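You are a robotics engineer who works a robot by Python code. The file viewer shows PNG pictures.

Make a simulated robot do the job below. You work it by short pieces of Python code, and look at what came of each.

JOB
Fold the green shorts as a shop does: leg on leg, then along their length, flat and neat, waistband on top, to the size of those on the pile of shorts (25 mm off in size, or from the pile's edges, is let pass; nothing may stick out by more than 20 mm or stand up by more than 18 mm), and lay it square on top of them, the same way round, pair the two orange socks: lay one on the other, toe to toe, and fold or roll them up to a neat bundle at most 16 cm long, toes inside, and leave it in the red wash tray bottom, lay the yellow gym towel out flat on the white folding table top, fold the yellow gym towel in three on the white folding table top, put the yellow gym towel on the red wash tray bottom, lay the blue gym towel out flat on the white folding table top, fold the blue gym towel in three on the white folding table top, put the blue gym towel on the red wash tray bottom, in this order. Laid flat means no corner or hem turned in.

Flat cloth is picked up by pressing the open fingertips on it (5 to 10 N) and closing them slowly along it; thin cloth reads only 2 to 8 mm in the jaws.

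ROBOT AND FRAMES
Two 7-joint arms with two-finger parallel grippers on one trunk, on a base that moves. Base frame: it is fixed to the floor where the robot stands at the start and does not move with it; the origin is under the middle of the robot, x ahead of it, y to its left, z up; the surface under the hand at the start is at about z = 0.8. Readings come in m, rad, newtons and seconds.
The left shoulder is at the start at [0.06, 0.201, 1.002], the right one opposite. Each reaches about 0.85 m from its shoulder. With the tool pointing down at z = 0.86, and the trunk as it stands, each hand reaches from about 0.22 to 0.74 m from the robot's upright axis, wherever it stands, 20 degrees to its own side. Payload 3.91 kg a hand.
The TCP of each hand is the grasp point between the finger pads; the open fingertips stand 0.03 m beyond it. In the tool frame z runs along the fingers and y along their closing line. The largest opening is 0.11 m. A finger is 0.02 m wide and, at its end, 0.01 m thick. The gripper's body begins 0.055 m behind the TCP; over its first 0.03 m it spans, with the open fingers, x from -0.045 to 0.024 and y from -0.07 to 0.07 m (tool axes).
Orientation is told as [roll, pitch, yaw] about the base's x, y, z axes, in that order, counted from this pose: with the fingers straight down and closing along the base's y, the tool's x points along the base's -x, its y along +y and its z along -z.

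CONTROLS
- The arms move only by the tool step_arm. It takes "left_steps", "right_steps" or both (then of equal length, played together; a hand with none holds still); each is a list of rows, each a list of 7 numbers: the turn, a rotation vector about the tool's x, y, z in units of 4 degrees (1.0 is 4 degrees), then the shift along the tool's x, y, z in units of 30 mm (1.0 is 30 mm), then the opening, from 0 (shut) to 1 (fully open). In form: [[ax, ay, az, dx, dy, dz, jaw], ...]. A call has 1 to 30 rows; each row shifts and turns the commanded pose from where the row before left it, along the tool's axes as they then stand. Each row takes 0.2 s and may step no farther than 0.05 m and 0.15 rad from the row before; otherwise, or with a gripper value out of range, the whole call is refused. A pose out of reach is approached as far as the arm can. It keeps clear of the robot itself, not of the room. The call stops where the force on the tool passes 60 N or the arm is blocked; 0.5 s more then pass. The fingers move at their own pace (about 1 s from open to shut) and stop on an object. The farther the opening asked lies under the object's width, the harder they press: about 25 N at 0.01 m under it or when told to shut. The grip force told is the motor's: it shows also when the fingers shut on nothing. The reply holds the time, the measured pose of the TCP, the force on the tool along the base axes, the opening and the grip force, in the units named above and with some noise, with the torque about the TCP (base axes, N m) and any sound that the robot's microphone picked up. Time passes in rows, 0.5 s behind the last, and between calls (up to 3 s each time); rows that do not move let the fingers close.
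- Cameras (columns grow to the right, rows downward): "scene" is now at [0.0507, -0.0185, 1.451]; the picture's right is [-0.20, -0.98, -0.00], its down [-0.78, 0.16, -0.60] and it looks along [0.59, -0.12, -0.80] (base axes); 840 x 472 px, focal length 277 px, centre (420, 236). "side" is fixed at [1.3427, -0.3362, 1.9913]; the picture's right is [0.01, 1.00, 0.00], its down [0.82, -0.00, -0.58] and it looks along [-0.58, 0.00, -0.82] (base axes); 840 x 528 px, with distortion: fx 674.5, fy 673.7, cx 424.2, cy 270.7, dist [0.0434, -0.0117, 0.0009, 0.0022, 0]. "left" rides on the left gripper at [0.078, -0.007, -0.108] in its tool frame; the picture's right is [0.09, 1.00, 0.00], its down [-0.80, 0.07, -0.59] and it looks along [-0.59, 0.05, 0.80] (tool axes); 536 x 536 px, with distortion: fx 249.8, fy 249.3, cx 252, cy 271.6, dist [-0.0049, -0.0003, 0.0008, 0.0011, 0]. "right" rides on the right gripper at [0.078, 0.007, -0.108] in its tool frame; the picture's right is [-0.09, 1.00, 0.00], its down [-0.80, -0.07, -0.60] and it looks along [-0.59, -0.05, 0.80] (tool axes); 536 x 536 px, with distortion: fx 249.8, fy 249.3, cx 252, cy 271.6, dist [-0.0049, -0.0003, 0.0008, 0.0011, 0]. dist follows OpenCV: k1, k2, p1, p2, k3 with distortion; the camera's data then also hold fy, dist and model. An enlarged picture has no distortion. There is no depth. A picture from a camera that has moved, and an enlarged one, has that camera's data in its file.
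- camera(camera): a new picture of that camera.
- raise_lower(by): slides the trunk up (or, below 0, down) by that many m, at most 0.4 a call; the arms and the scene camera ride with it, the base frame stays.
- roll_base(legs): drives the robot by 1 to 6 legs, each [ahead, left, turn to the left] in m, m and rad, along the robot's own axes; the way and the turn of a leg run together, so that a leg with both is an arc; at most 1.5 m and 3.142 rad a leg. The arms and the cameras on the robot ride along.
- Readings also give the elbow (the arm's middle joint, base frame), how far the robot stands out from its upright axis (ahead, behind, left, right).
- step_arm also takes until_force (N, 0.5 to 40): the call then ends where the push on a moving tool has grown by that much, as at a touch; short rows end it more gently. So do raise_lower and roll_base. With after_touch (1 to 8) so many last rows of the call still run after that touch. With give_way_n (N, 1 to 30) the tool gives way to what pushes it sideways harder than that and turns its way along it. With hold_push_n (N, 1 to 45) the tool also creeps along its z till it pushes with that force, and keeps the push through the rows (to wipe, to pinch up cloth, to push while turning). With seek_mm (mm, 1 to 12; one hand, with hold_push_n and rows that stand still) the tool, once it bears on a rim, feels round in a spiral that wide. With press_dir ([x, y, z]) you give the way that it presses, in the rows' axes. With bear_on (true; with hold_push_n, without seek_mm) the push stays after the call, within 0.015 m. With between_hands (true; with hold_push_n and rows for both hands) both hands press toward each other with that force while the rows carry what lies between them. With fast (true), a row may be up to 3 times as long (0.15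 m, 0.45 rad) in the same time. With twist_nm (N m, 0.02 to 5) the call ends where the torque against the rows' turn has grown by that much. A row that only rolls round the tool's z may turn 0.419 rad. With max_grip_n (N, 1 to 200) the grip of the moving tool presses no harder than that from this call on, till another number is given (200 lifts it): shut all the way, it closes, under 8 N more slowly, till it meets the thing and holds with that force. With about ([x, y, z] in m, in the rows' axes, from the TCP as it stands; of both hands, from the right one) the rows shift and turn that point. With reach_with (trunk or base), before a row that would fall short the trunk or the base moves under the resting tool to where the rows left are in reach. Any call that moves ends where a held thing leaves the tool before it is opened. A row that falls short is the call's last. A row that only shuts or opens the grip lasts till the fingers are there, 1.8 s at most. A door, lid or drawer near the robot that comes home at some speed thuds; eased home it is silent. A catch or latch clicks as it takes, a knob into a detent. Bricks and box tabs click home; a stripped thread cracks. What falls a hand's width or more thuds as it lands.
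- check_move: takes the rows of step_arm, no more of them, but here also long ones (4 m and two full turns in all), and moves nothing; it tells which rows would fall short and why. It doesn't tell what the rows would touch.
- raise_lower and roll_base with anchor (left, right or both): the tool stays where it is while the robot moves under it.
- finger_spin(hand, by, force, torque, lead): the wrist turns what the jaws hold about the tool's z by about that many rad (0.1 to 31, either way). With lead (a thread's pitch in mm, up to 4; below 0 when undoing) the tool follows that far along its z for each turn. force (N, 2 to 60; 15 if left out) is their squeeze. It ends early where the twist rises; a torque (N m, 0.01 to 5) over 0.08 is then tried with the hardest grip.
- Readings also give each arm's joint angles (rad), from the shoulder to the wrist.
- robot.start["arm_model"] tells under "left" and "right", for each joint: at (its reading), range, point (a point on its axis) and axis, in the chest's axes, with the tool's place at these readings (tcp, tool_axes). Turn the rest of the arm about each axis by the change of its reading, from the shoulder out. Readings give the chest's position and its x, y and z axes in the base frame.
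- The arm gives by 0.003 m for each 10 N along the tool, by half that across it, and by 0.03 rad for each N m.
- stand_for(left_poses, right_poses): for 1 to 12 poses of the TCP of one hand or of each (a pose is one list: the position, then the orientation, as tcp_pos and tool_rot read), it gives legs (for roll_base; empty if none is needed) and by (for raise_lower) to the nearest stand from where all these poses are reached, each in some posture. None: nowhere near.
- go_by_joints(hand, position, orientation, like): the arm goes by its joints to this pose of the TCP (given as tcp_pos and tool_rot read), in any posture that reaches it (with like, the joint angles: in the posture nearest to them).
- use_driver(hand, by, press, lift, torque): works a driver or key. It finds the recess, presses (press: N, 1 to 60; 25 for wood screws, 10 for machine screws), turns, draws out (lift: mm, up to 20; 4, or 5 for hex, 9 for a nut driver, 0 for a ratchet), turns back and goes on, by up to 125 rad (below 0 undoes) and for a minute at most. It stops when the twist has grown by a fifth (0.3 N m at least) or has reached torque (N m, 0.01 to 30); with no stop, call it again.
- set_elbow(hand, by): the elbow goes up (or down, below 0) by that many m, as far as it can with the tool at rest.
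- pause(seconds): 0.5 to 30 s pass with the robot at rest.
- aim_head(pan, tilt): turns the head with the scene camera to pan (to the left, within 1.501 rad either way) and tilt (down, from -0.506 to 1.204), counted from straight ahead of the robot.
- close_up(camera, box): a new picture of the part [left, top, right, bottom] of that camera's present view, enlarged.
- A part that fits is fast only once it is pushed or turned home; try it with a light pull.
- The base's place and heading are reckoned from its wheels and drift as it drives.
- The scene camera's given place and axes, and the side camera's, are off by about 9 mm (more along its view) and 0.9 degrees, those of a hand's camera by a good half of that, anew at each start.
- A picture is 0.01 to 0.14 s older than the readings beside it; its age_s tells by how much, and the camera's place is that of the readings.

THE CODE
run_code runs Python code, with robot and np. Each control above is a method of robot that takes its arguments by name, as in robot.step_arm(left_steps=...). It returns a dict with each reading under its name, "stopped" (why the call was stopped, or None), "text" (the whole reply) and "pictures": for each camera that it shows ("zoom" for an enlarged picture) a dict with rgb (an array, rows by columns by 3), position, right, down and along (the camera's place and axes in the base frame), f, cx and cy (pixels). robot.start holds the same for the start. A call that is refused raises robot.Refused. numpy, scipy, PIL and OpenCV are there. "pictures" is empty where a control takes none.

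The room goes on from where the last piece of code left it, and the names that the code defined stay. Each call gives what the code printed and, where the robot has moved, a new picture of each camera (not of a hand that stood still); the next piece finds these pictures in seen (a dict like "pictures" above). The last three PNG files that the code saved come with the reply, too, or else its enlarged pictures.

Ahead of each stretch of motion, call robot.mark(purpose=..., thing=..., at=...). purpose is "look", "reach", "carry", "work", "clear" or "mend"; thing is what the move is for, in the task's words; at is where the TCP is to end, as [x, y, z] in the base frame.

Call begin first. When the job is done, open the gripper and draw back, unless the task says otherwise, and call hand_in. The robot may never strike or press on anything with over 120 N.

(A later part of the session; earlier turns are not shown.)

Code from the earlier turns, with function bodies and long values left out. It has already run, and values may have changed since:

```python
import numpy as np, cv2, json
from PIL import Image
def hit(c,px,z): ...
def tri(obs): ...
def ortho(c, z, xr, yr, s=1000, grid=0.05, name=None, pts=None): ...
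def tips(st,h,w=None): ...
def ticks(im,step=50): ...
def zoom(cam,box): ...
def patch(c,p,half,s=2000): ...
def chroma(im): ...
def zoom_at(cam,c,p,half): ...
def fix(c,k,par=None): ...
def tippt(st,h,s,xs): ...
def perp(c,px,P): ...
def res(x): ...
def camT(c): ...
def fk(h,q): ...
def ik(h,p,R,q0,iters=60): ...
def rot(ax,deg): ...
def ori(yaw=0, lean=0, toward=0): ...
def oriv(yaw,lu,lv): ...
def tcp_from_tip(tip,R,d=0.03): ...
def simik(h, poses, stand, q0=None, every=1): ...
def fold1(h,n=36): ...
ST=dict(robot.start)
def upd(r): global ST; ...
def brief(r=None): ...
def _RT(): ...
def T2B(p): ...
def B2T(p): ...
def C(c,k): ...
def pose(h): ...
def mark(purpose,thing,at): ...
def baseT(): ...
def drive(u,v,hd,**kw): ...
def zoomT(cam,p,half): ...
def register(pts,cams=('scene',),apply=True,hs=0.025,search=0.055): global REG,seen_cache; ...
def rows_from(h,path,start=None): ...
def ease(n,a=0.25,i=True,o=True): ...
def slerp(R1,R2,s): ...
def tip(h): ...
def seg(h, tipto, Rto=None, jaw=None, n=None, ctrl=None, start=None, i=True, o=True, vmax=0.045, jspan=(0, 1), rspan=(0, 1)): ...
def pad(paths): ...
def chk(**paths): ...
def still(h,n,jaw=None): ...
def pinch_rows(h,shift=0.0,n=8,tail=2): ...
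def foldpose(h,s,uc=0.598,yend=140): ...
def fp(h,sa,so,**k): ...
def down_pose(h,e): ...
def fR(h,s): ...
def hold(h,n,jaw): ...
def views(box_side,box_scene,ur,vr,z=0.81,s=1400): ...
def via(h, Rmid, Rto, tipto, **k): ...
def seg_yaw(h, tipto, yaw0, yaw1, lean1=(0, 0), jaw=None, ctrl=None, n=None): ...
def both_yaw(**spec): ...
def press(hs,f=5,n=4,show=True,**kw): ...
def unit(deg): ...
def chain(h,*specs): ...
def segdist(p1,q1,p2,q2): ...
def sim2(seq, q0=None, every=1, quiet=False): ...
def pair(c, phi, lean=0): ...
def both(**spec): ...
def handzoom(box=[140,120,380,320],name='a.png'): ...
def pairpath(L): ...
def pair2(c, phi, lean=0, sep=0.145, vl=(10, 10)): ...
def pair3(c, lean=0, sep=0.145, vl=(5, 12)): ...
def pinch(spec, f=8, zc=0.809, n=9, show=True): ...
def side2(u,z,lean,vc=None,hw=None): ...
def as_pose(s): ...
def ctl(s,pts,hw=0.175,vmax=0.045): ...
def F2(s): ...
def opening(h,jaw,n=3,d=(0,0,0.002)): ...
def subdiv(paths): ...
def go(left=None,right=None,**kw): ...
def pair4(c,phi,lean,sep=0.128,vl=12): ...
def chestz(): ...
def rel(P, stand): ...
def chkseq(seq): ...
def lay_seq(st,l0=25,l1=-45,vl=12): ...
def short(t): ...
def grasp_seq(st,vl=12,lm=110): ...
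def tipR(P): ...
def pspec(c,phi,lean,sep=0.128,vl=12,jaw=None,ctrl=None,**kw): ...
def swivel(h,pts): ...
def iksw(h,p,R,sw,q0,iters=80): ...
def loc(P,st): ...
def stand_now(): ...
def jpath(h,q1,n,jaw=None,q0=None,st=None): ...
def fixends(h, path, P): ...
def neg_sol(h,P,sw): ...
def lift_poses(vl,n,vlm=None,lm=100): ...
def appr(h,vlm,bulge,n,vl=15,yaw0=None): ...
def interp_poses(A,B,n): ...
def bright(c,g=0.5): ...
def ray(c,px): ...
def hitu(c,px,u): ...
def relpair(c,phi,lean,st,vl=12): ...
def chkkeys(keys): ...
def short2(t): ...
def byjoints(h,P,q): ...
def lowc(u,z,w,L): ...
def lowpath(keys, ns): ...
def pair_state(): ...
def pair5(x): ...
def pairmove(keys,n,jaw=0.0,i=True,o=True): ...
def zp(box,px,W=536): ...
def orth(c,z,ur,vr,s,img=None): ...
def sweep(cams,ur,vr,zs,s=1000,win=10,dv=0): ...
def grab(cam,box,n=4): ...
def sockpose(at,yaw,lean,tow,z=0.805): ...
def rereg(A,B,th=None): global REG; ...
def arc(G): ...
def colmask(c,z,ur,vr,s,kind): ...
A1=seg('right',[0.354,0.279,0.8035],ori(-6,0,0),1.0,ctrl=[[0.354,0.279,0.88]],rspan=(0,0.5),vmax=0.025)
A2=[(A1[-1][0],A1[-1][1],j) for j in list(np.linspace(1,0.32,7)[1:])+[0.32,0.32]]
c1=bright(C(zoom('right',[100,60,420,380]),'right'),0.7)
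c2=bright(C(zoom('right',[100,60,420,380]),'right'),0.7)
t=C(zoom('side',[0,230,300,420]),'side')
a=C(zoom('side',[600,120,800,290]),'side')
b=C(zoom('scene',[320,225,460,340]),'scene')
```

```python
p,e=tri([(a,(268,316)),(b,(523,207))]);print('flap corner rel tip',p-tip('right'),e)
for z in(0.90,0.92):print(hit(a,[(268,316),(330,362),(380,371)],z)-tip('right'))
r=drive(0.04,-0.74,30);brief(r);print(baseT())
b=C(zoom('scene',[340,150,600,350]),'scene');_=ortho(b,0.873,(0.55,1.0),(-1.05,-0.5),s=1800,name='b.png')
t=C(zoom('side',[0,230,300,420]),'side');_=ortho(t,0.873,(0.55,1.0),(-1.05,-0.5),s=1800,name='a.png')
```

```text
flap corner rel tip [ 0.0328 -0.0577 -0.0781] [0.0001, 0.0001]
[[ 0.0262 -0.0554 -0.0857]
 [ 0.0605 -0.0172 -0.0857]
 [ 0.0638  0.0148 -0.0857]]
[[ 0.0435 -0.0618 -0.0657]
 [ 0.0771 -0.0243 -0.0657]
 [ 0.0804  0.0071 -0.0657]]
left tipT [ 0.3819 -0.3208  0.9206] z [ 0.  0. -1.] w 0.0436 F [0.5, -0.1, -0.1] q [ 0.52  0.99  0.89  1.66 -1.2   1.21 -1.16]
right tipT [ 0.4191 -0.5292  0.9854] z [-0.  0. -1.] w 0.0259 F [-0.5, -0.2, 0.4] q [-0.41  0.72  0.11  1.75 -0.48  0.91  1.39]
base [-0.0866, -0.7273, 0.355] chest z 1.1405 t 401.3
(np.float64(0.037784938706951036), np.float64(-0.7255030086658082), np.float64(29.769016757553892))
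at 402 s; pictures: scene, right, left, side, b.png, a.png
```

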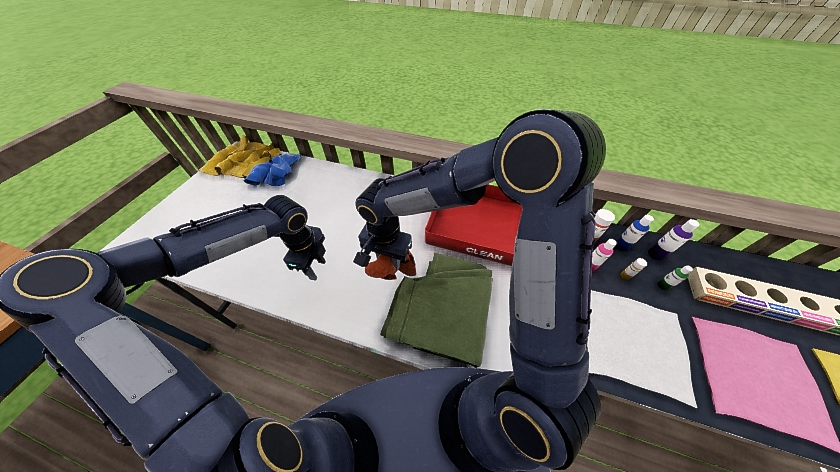

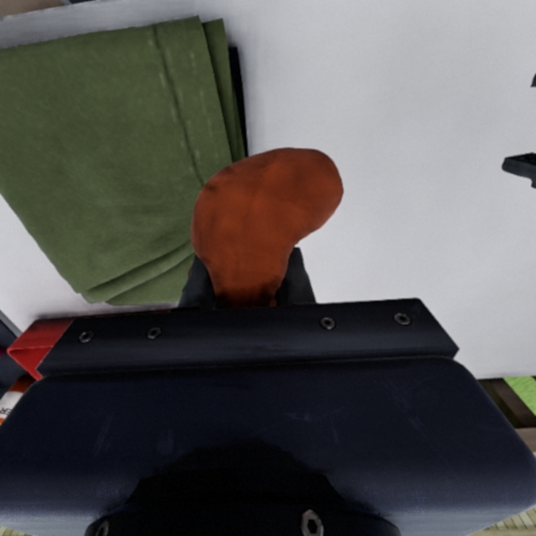

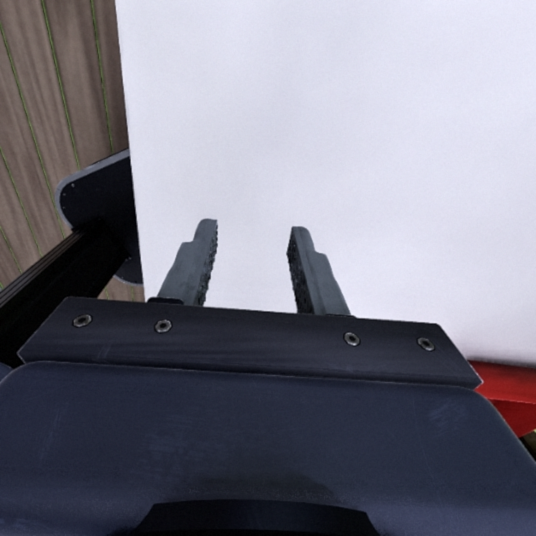

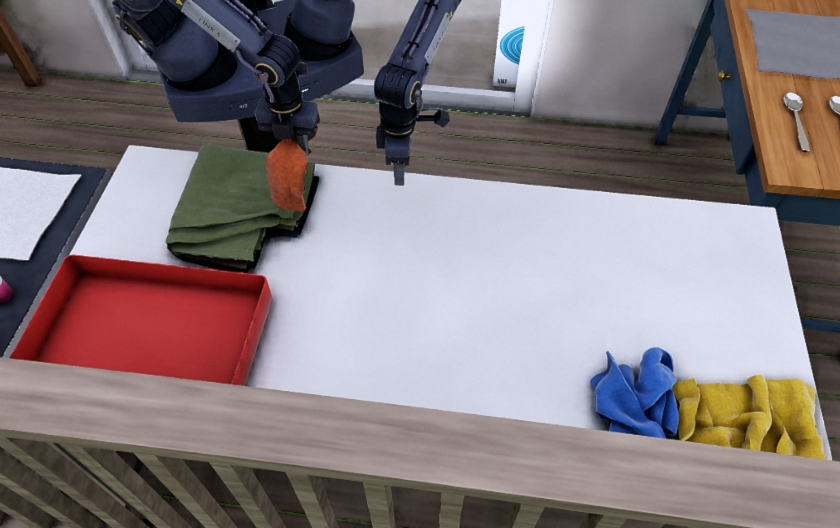

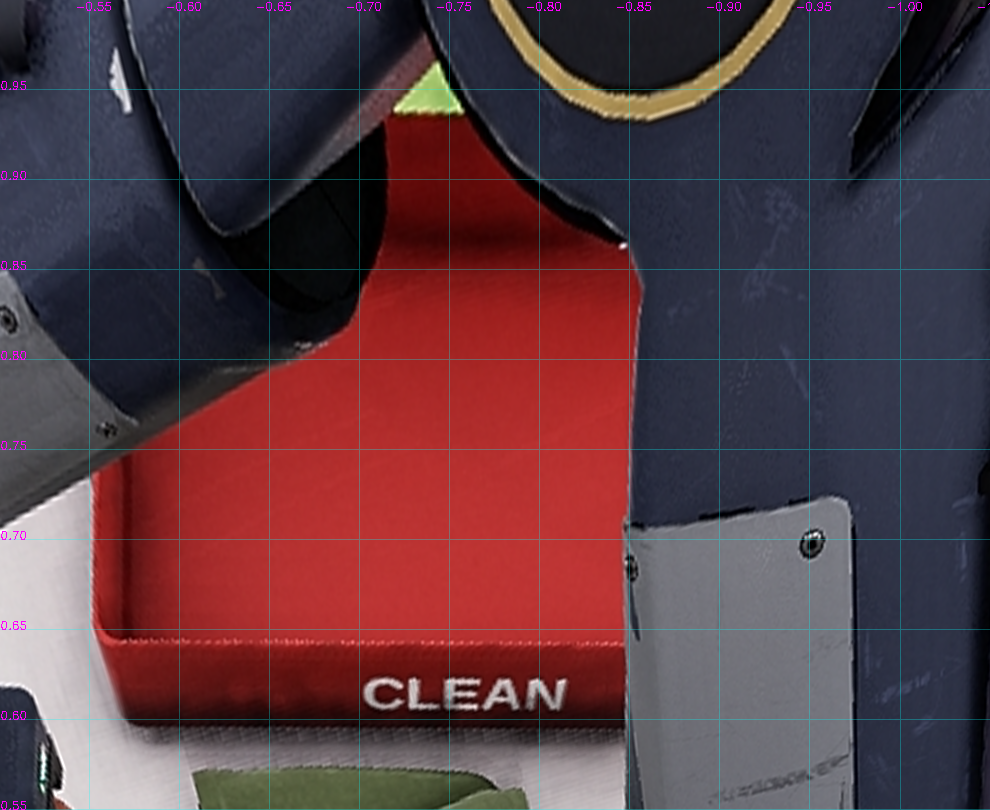

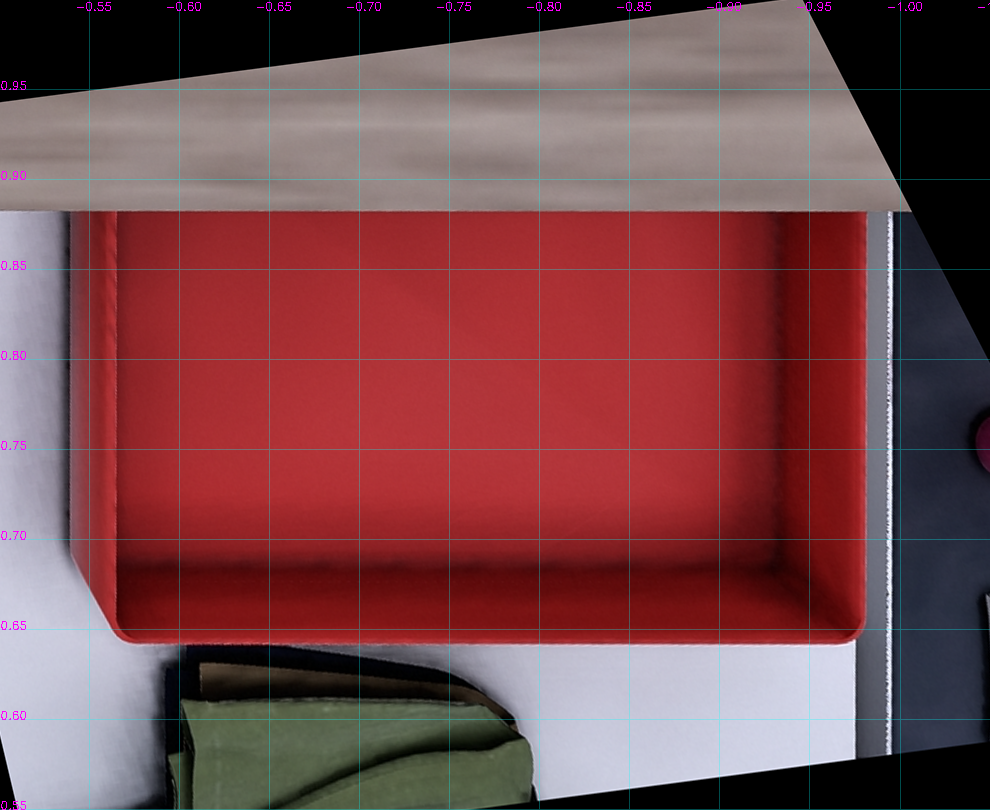

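```python
f=rereg([(0.643,-0.559),(0.643,-0.84)],[(0.6435,-0.5525),(0.6405,-0.8335)])
mark('carry','orange socks',[0.80,-0.92,0.845])
A1=seg('right',[0.705,-0.865,0.90],ori(-2,5,0),ctrl=[[0.55,-0.70,1.0],[0.665,-0.84,0.985]],o=False,vmax=0.04)
A2=seg('right',[0.805,-0.921,0.815],ori(-2,6,0),ctrl=[[0.73,-0.882,0.862],[0.775,-0.912,0.83]],start=A1[-1],i=False,vmax=0.02)
chk(right=A1+A2)
r=go(right=A1+A2)
a=C(zoom('side',[0,230,200,400]),'side');Image.fromarray(ticks(a['rgb'])).save('a.png')
b=C(zoom('scene',[480,170,640,290]),'scene');Image.fromarray(ticks(b['rgb'])).save('b.png')
```

```text
dth -0.6116754747137972 shift [-0.001   0.0065] base [ 0.039 -0.738 30.381]
26 rows: every row is in reach
left tipT [ 0.3796 -0.3306  0.9206] z [ 0.  0. -1.] w 0.0436 F [0.7, -0.2, -0.1] q [ 0.52  0.99  0.89  1.66 -1.2   1.21 -1.16]
right tipT [ 0.8054 -0.9198  0.8158] z [ 0.1 -0.  -1. ] w 0.0259 F [-0.6, -0.1, 0.5] q [ 0.62  1.13  0.04  0.81 -0.39  0.92  0.13]
base [-0.0866, -0.7274, 0.355] chest z 1.1407 t 408.7
  right miss mm [0.6 1.3 0.9] deg 0.3
at 409 s; pictures: scene, right, side, a.png, b.png
```

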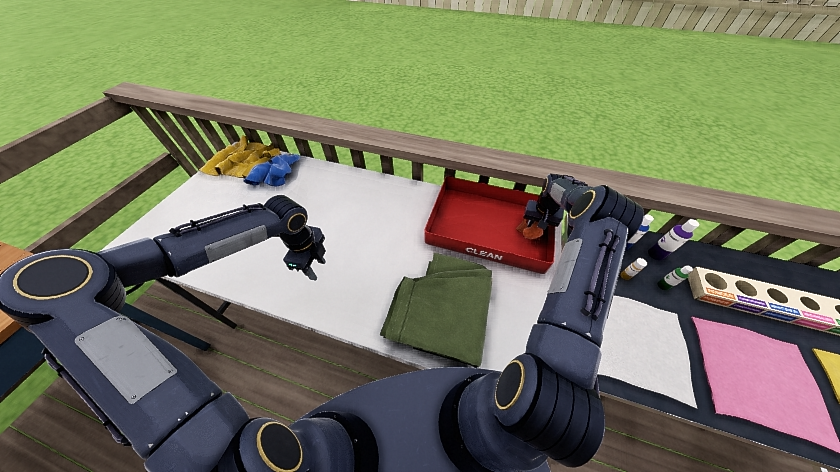

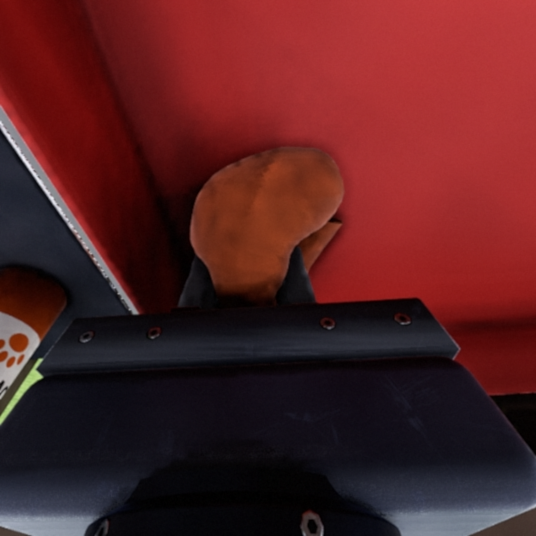

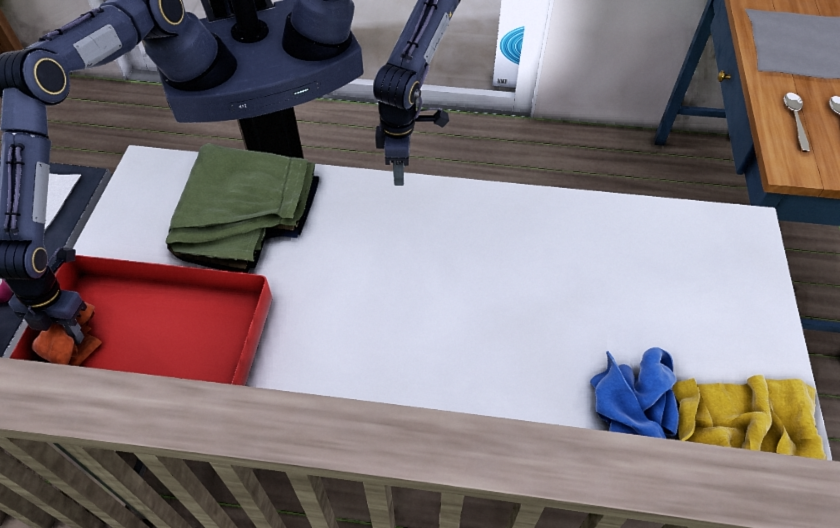

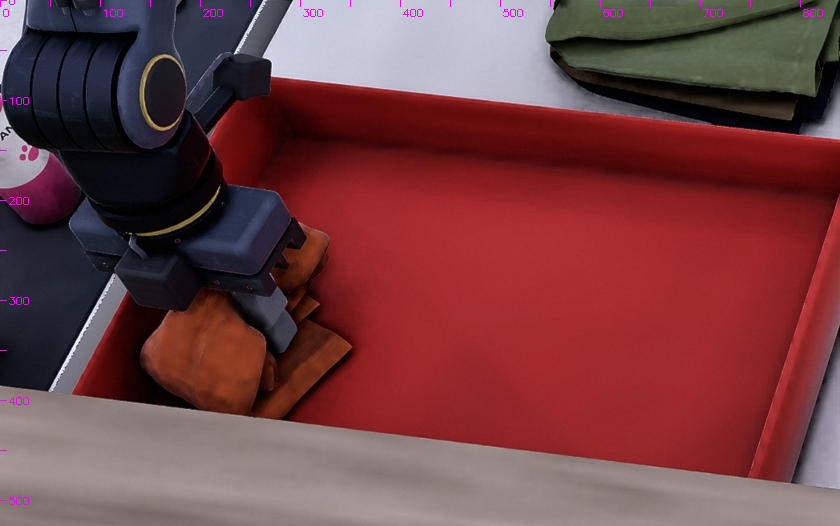

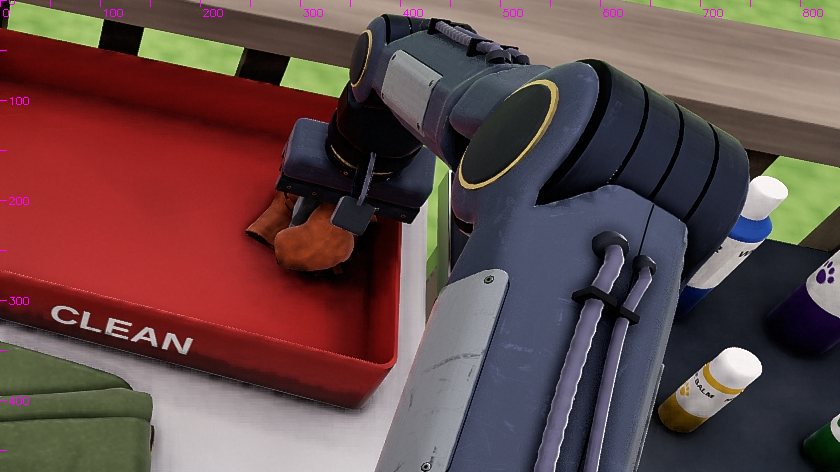

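```python
print(hit(a,[(352,348),(285,416),(305,320)],0.81).round(3).tolist(),hit(a,[(215,412),(142,358)],0.835).round(3).tolist())
A1=seg('right',[0.828,-0.918,0.8135],ori(-1,8,0),n=4)
A2=[(A1[-1][0],A1[-1][1],j) for j in(0.35,0.48,0.6,0.72,0.8,0.8)]
A3=seg('right',[0.74,-0.86,0.95],ori(0,8,0),0.8,ctrl=[[0.824,-0.916,0.90],[0.80,-0.90,0.945]],start=A2[-1],vmax=0.03)
chk(right=A1+A2+A3)
r=go(right=A1+A2);mark('clear','orange socks',[0.74,-0.86,0.98]);r=go(right=A3)
a=C(zoom('side',[0,270,160,400]),'side');Image.fromarray(ticks(a['rgb'])).save('a.png')
b=C(zoom('scene',[480,170,600,260]),'scene');Image.fromarray(ticks(b['rgb'])).save('b.png')
cr2=C(robot.camera(camera='right')['pictures']['right'],'right');_=ortho(cr2,0.83,(0.70,0.96),(-1.0,-0.78),s=3000,name='c.png')
```

```text
[[0.801, -0.865, 0.81], [0.852, -0.888, 0.81], [0.785, -0.904, 0.81]] [[0.866, -0.916, 0.835], [0.836, -0.978, 0.835]]
20 rows: every row is in reach
left tipT [ 0.3795 -0.3304  0.9206] z [ 0.  0. -1.] w 0.0436 F [0.7, 0.1, -0.1] q [ 0.52  0.99  0.89  1.66 -1.2   1.21 -1.16]
right tipT [ 0.8279 -0.9177  0.8134] z [ 0.14  0.   -0.99] w 0.0878 F [-0.2, 1.2, 0.6] q [ 0.62  1.18  0.04  0.71 -0.39  0.92  0.1 ]
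base [-0.0866, -0.7274, 0.355] chest z 1.1407 t 419.1
  right miss mm [-0.3  0.3 -0.1] deg 0.4
left tipT [ 0.3795 -0.3304  0.9206] z [ 0.  0. -1.] w 0.0436 F [0.7, 0.0, 0.0] q [ 0.52  0.99  0.89  1.66 -1.2   1.21 -1.16]
right tipT [ 0.7389 -0.8602  0.9499] z [ 0.14 -0.   -0.99] w 0.0882 F [-0.4, -0.2, 0.6] q [ 0.45  0.71  0.02  1.31 -0.44  0.88  0.32]
base [-0.0866, -0.7274, 0.355] chest z 1.1408 t 421.6
  right miss mm [-1.1 -0.1 -0.1] deg 0.2
at 422 s; pictures: scene, right, side, a.png, b.png, c.png
```

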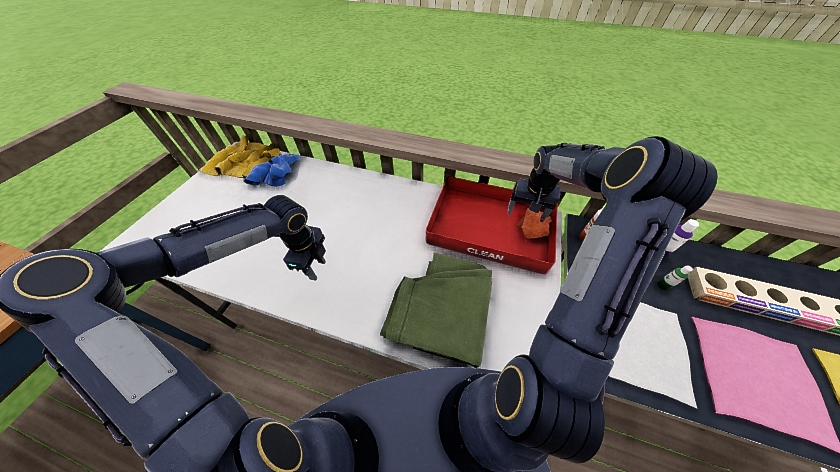

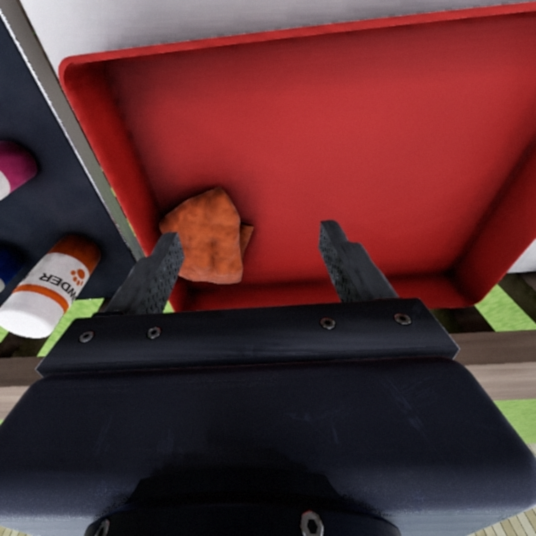

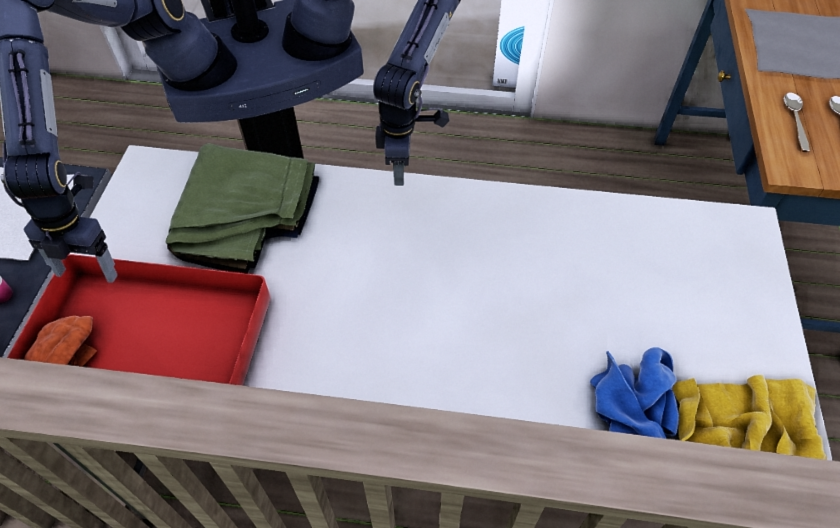

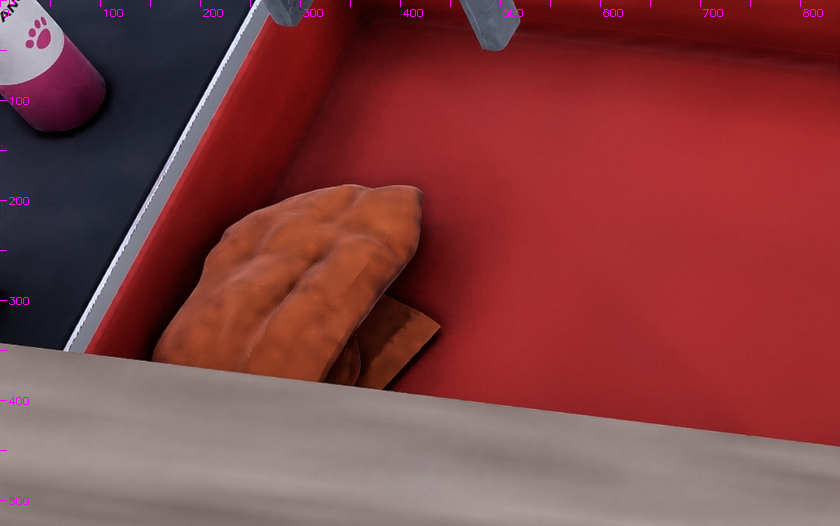

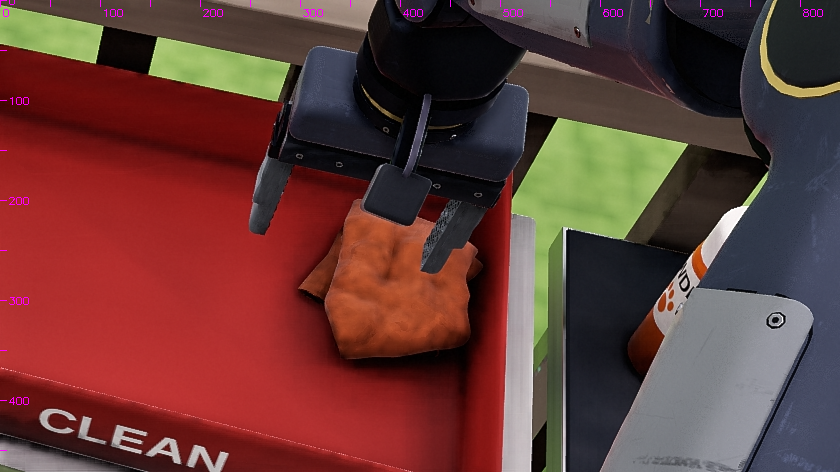

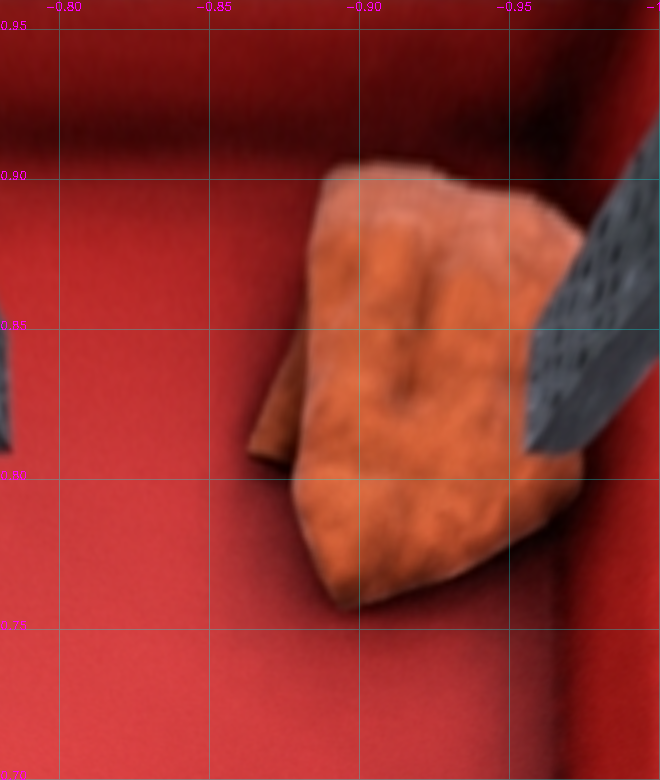

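```python
cz=C(zoom('right',[140,165,280,305]),'right');Image.fromarray(ticks(bright(cz,0.7))).save('a.png')
p1=tri([(a,(420,190)),(b,(345,357)),(cr2,(219,187))]);p2=tri([(b,(357,202)),(cr2,(241,281))]);p3=tri([(a,(441,326)),(b,(299,290)),(cr2,(255,227))])
p4=tri([(a,(225,230)),(b,(468,342)),(cr2,(160,222))])
print(p1,p2,p3,p4,sep='\n');print(np.linalg.norm((p1[0]-p2[0])[:2]))
```

```text
(array([ 0.7571, -0.8947,  0.8301]), [0.0016, 0.0014, 0.0004])
(array([ 0.8889, -0.8861,  0.8421]), [0.0004, 0.0004])
(array([ 0.8208, -0.862 ,  0.815 ]), [0.0025, 0.0018, 0.0011])
(array([ 0.7931, -0.9719,  0.8334]), [0.0061, 0.0032, 0.0029])
0.13207460306147997
at 422 s; pictures: a.png
```

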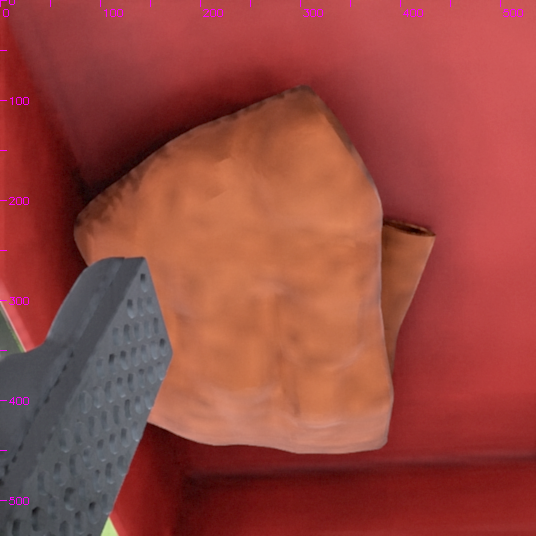

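```python
def legs_to(pts):
    u0,v0,h0=baseT();L=[]
    for u,v,hd in pts:
        dth=np.radians(hd-h0);d=rot([0,0,1],-h0)@np.array([u-u0,v-v0,0])
        if abs(dth)>1e-3:
            A=np.array([[np.sin(dth),-(1-np.cos(dth))],[1-np.cos(dth),np.sin(dth)]])/dth;d[:2]=np.linalg.solve(A,d[:2])
        L.append([float(d[0]),float(d[1]),float(dth)]);u0,v0,h0=u,v,hd
    return L
def lp(at,yaw,lean,tow,z): return sockpose(at,yaw,lean,tow,z)
for st in((0.04,0.13,10,1.142),(0.02,0.13,10,1.142),(0.04,0.13,15,1.142)):
  for lean in(25,35):
    seq=[(st,lp((0.6,0.45),-45,15,15,0.92),lp((0.6,0.1),0,20,25,0.92)),(st,lp((0.735,0.475),10,lean,15,0.805),lp((0.745,0.275),20,lean,30,0.805))]
    print(st,lean,short2(chkseq(seq)))
mark('reach','yellow gym towel',[0.70,0.47,0.86])
r=upd(robot.roll_base(legs=legs_to([(-0.03,-0.45,22),(0.0,0.13,12)])));brief(r);print(baseT())
```

```text
(0.04, 0.13, 10, 1.142) 25 every row is in reach
(0.04, 0.13, 10, 1.142) 35 every row is in reach
(0.02, 0.13, 10, 1.142) 25 every row is in reach
(0.02, 0.13, 10, 1.142) 35 every row is in reach
(0.04, 0.13, 15, 1.142) 25 every row is in reach
(0.04, 0.13, 15, 1.142) 35 every row is in reach
left tipT [0.4578 0.3954 0.9205] z [ 0.  0. -1.] w 0.0436 F [0.7, -0.2, 0.1] q [ 0.52  0.99  0.89  1.66 -1.2   1.21 -1.16]
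right tipT [ 0.6302 -0.2215  0.9498] z [ 0.13 -0.04 -0.99] w 0.0882 F [-0.2, 0.3, 1.0] q [ 0.45  0.71  0.02  1.31 -0.44  0.88  0.32]
base [0.0292, 0.1223, 0.026] chest z 1.1408 t 426.9
(np.float64(0.005067126220551766), np.float64(0.11832564181064649), np.float64(11.530380772463609))
at 427 s; pictures: scene, right, left, side
```

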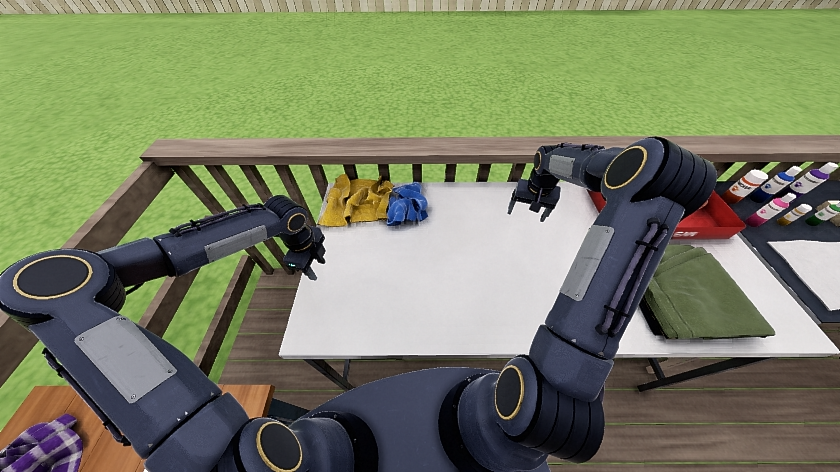

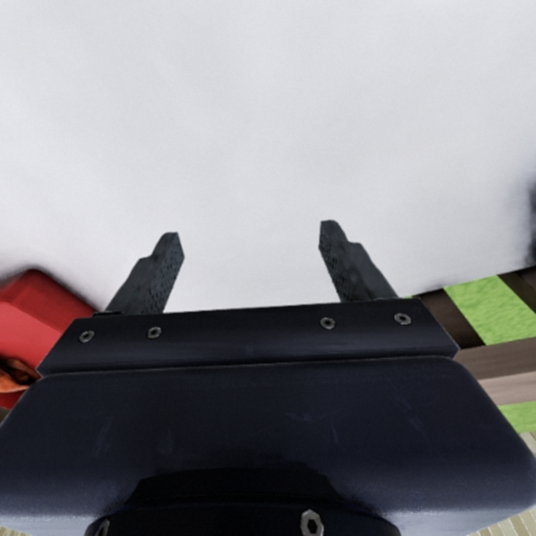

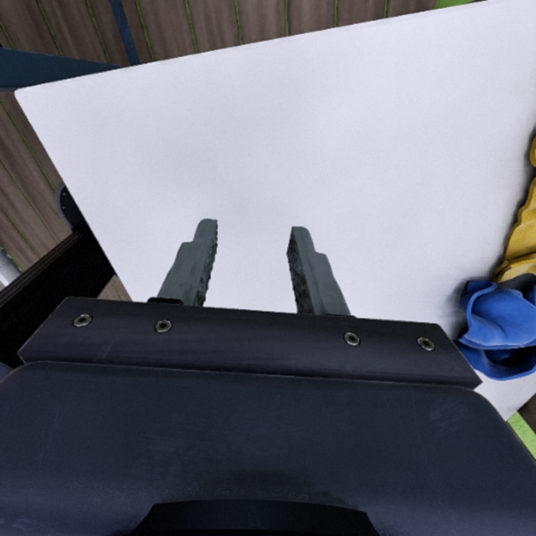

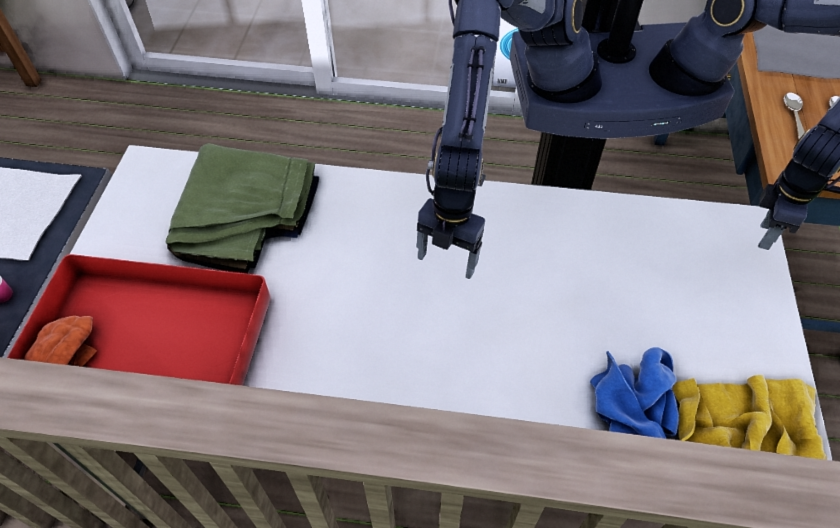

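```python
def edge_u(c,v,lo=0.22,hi=0.31):
    o,U,V=orth(c,0.801,(lo,hi),(v-0.01,v+0.01),2000);g=o.astype(float).mean((1,2));w=np.median(g[:30])
    i=np.argmax(g<0.90*w);return U[i],w
def edge_v(c,u,lo=0.46,hi=0.56):
    o,U,V=orth(c,0.801,(u-0.01,u+0.01),(lo,hi),2000);g=o.astype(float).mean((0,2))[::-1];w=np.median(g[:30])
    i=np.argmax(g<0.80*w);return V[::-1][i],w
b=C(zoom('scene',[260,280,460,392]),'scene');b2=C(zoom('scene',[600,280,800,392]),'scene')
print([edge_u(b,v) for v in(0.45,0.35,0.2)],[edge_u(b2,v) for v in(-0.5,-0.6)],[edge_v(b,u) for u in(0.3,0.4)])
bz=grab('scene',[305,160,445,239]);Image.fromarray(ticks(bz['rgb'])).resize((1680,944),Image.LANCZOS).save('b.png')
_=ortho(bz,0.815,(0.62,0.98),(0.04,0.56),s=2200,name='a.png')
```

```text
[(np.float64(0.26325), np.float64(208.77916666666667)), (np.float64(0.26375), np.float64(208.40833333333333)), (np.float64(0.26225), np.float64(205.2625))] [(np.float64(0.26075), np.float64(215.875)), (np.float64(0.30375), np.float64(61.645833333333336))] [(np.float64(0.4962500000000001), np.float64(211.35833333333335)), (np.float64(0.4962500000000001), np.float64(209.85833333333335))]
at 427 s; pictures: b.png, a.png
```

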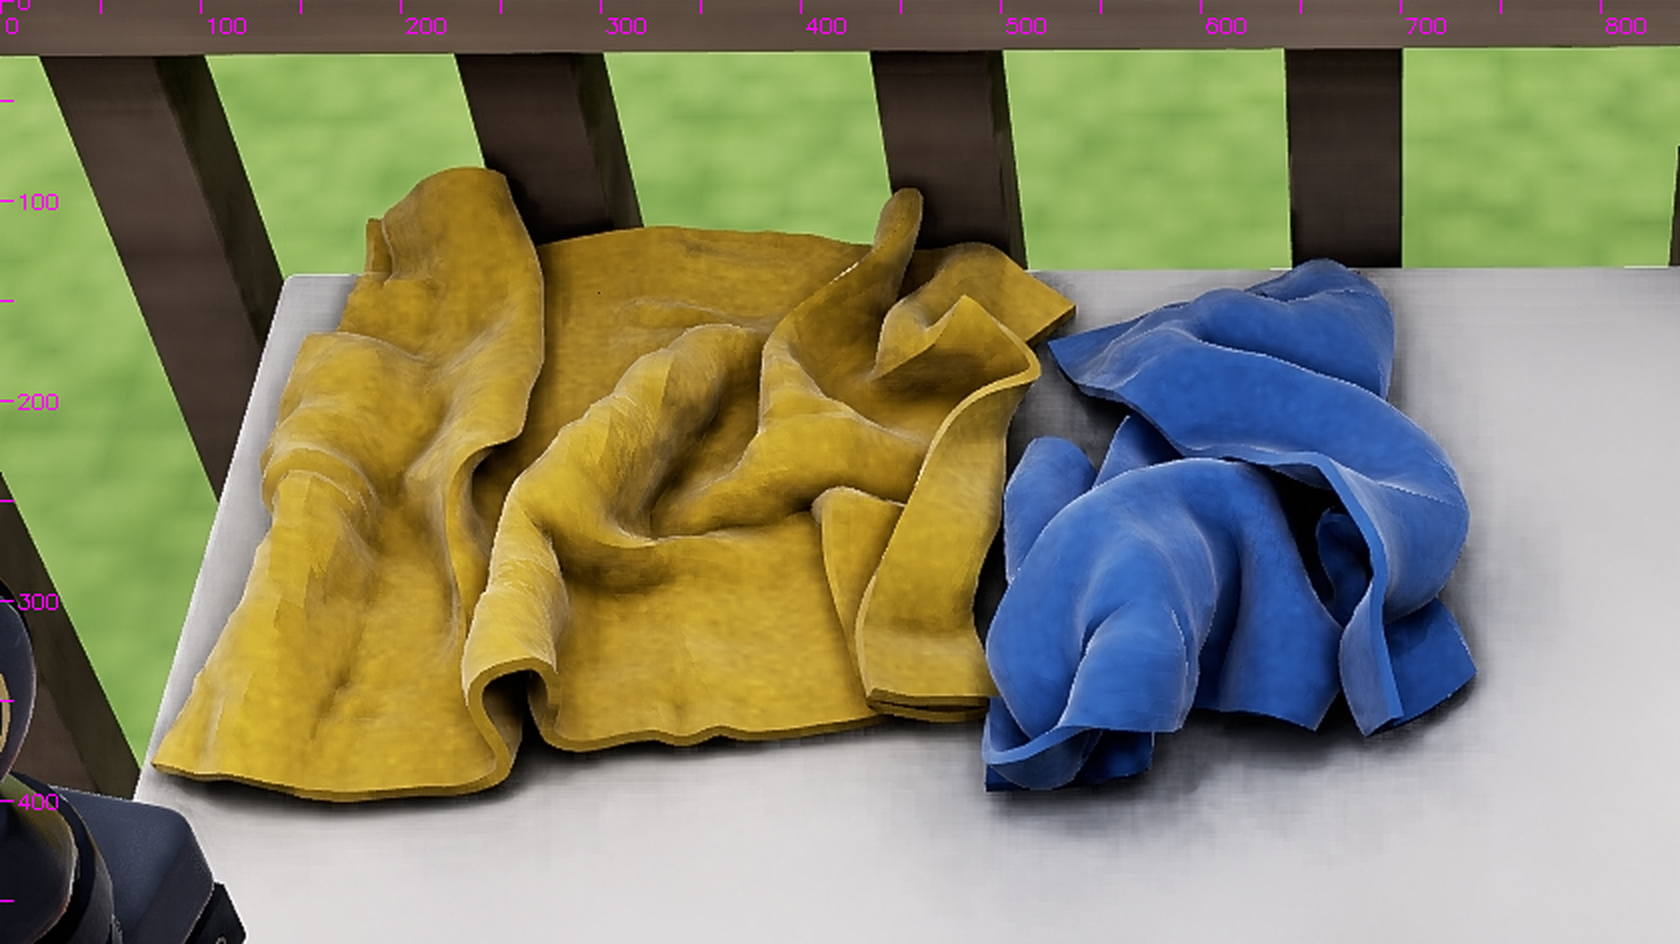

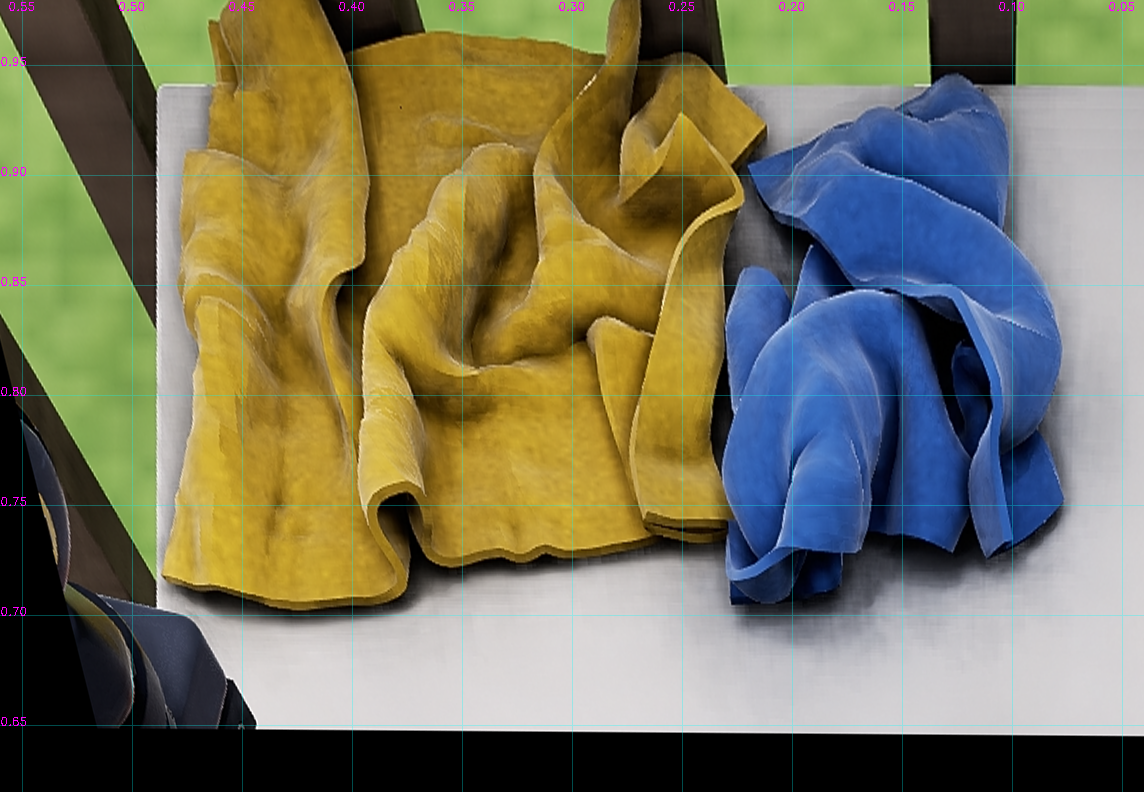

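```python
f=rereg([(0.261,0.510),(0.261,-0.5)],[(0.2637,0.4963),(0.2608,-0.5137)])
bz=C(zoom('scene',[305,160,445,239]),'scene');a=C(zoom('side',[570,330,840,480]),'side')
c1=tri([(bz,(77,382)),(a,(763,206))]);c2=tri([(bz,(433,345)),(a,(391,178))]);print(c1,c2)
print('blue tip',tri([(bz,(683,366)),(a,(121,94))]))
mark('reach','yellow gym towel',[0.70,0.48,0.89])
P=both_yaw(left=dict(tipto=[0.705,0.483,0.865],yaw0=-108,yaw1=0,lean1=(30,5),jaw=0.036/0.11),right=dict(tipto=[0.725,0.272,0.875],yaw0=-19,yaw1=0,lean1=(31,15),jaw=0.03/0.11,ctrl=[[0.65,0.1,0.97],[0.68,0.26,0.94]]))
chk(**P)
```

```text
dth -0.1645121821511115 shift [ 0.0012 -0.0137] base [ 0.003  0.131 11.695]
(array([0.7178, 0.5021, 0.8122]), [0.0005, 0.0005]) (array([0.7349, 0.2799, 0.8253]), [0.0009, 0.0009])
blue tip (array([0.706 , 0.122 , 0.8373]), [0.0039, 0.0039])
23 rows: every row is in reach
at 427 s; pictures: scene, side, 701_zoom.png, 702_zoom.png
```

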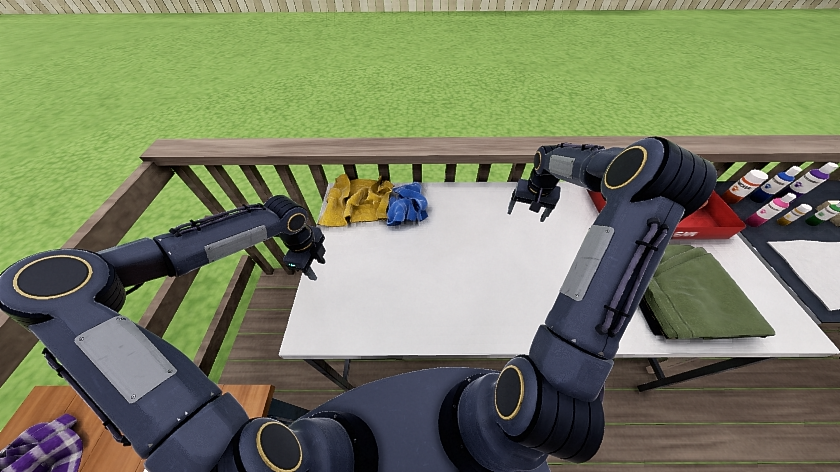

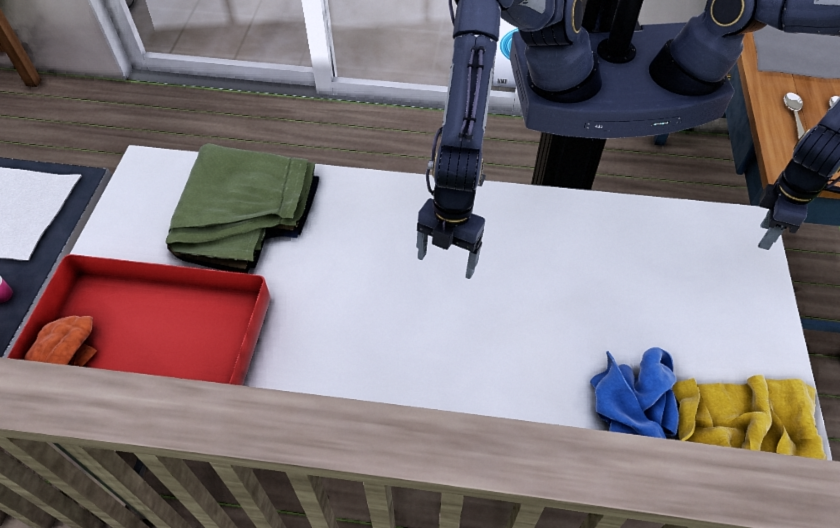

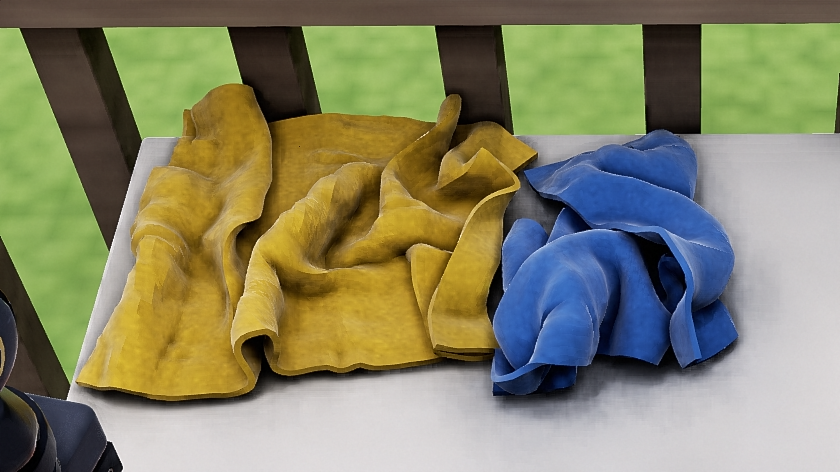

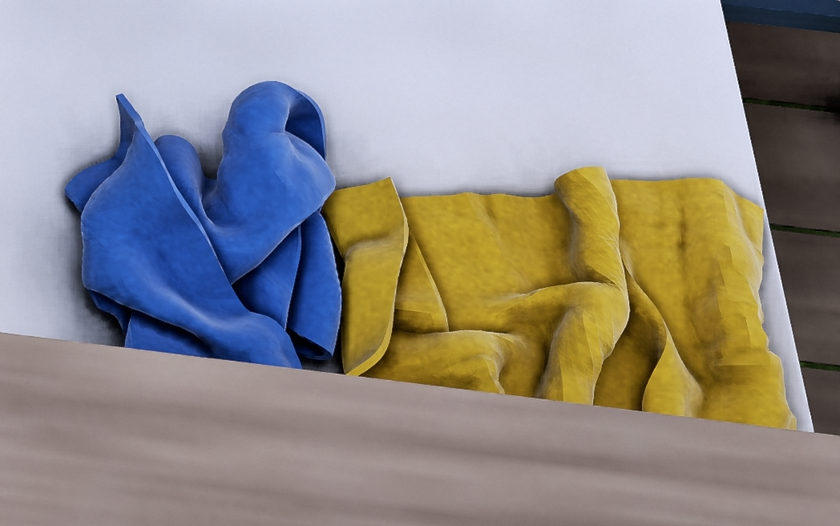

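```python
r=go(**P)
cl2=C(zoom('left',[130,110,390,370]),'left');cr2=C(zoom('right',[130,110,390,370]),'right')
Image.fromarray(ticks(bright(cl2,0.7))).resize((900,900),Image.LANCZOS).save('a.png');Image.fromarray(ticks(bright(cr2,0.7))).resize((900,900),Image.LANCZOS).save('b.png')
```

```text
left tipT [0.7052 0.4835 0.8651] z [ 0.49  0.05 -0.87] w 0.0374 F [0.9, -0.4, -0.1] q [ 0.32  1.34  0.68  0.89 -1.32  0.73  0.31]
right tipT [0.7253 0.2716 0.8749] z [ 0.49  0.13 -0.86] w 0.0302 F [-0.6, 0.2, 0.7] q [-0.3   1.35 -0.09  0.89 -0.68  0.54  0.94]
base [0.0292, 0.1223, 0.026] chest z 1.1408 t 432.4
  left miss mm [0.3 0.4 0.1] deg 0.3
  right miss mm [ 0.4 -0.5 -0. ] deg 0.3
at 432 s; pictures: scene, right, left, side, a.png, b.png
```

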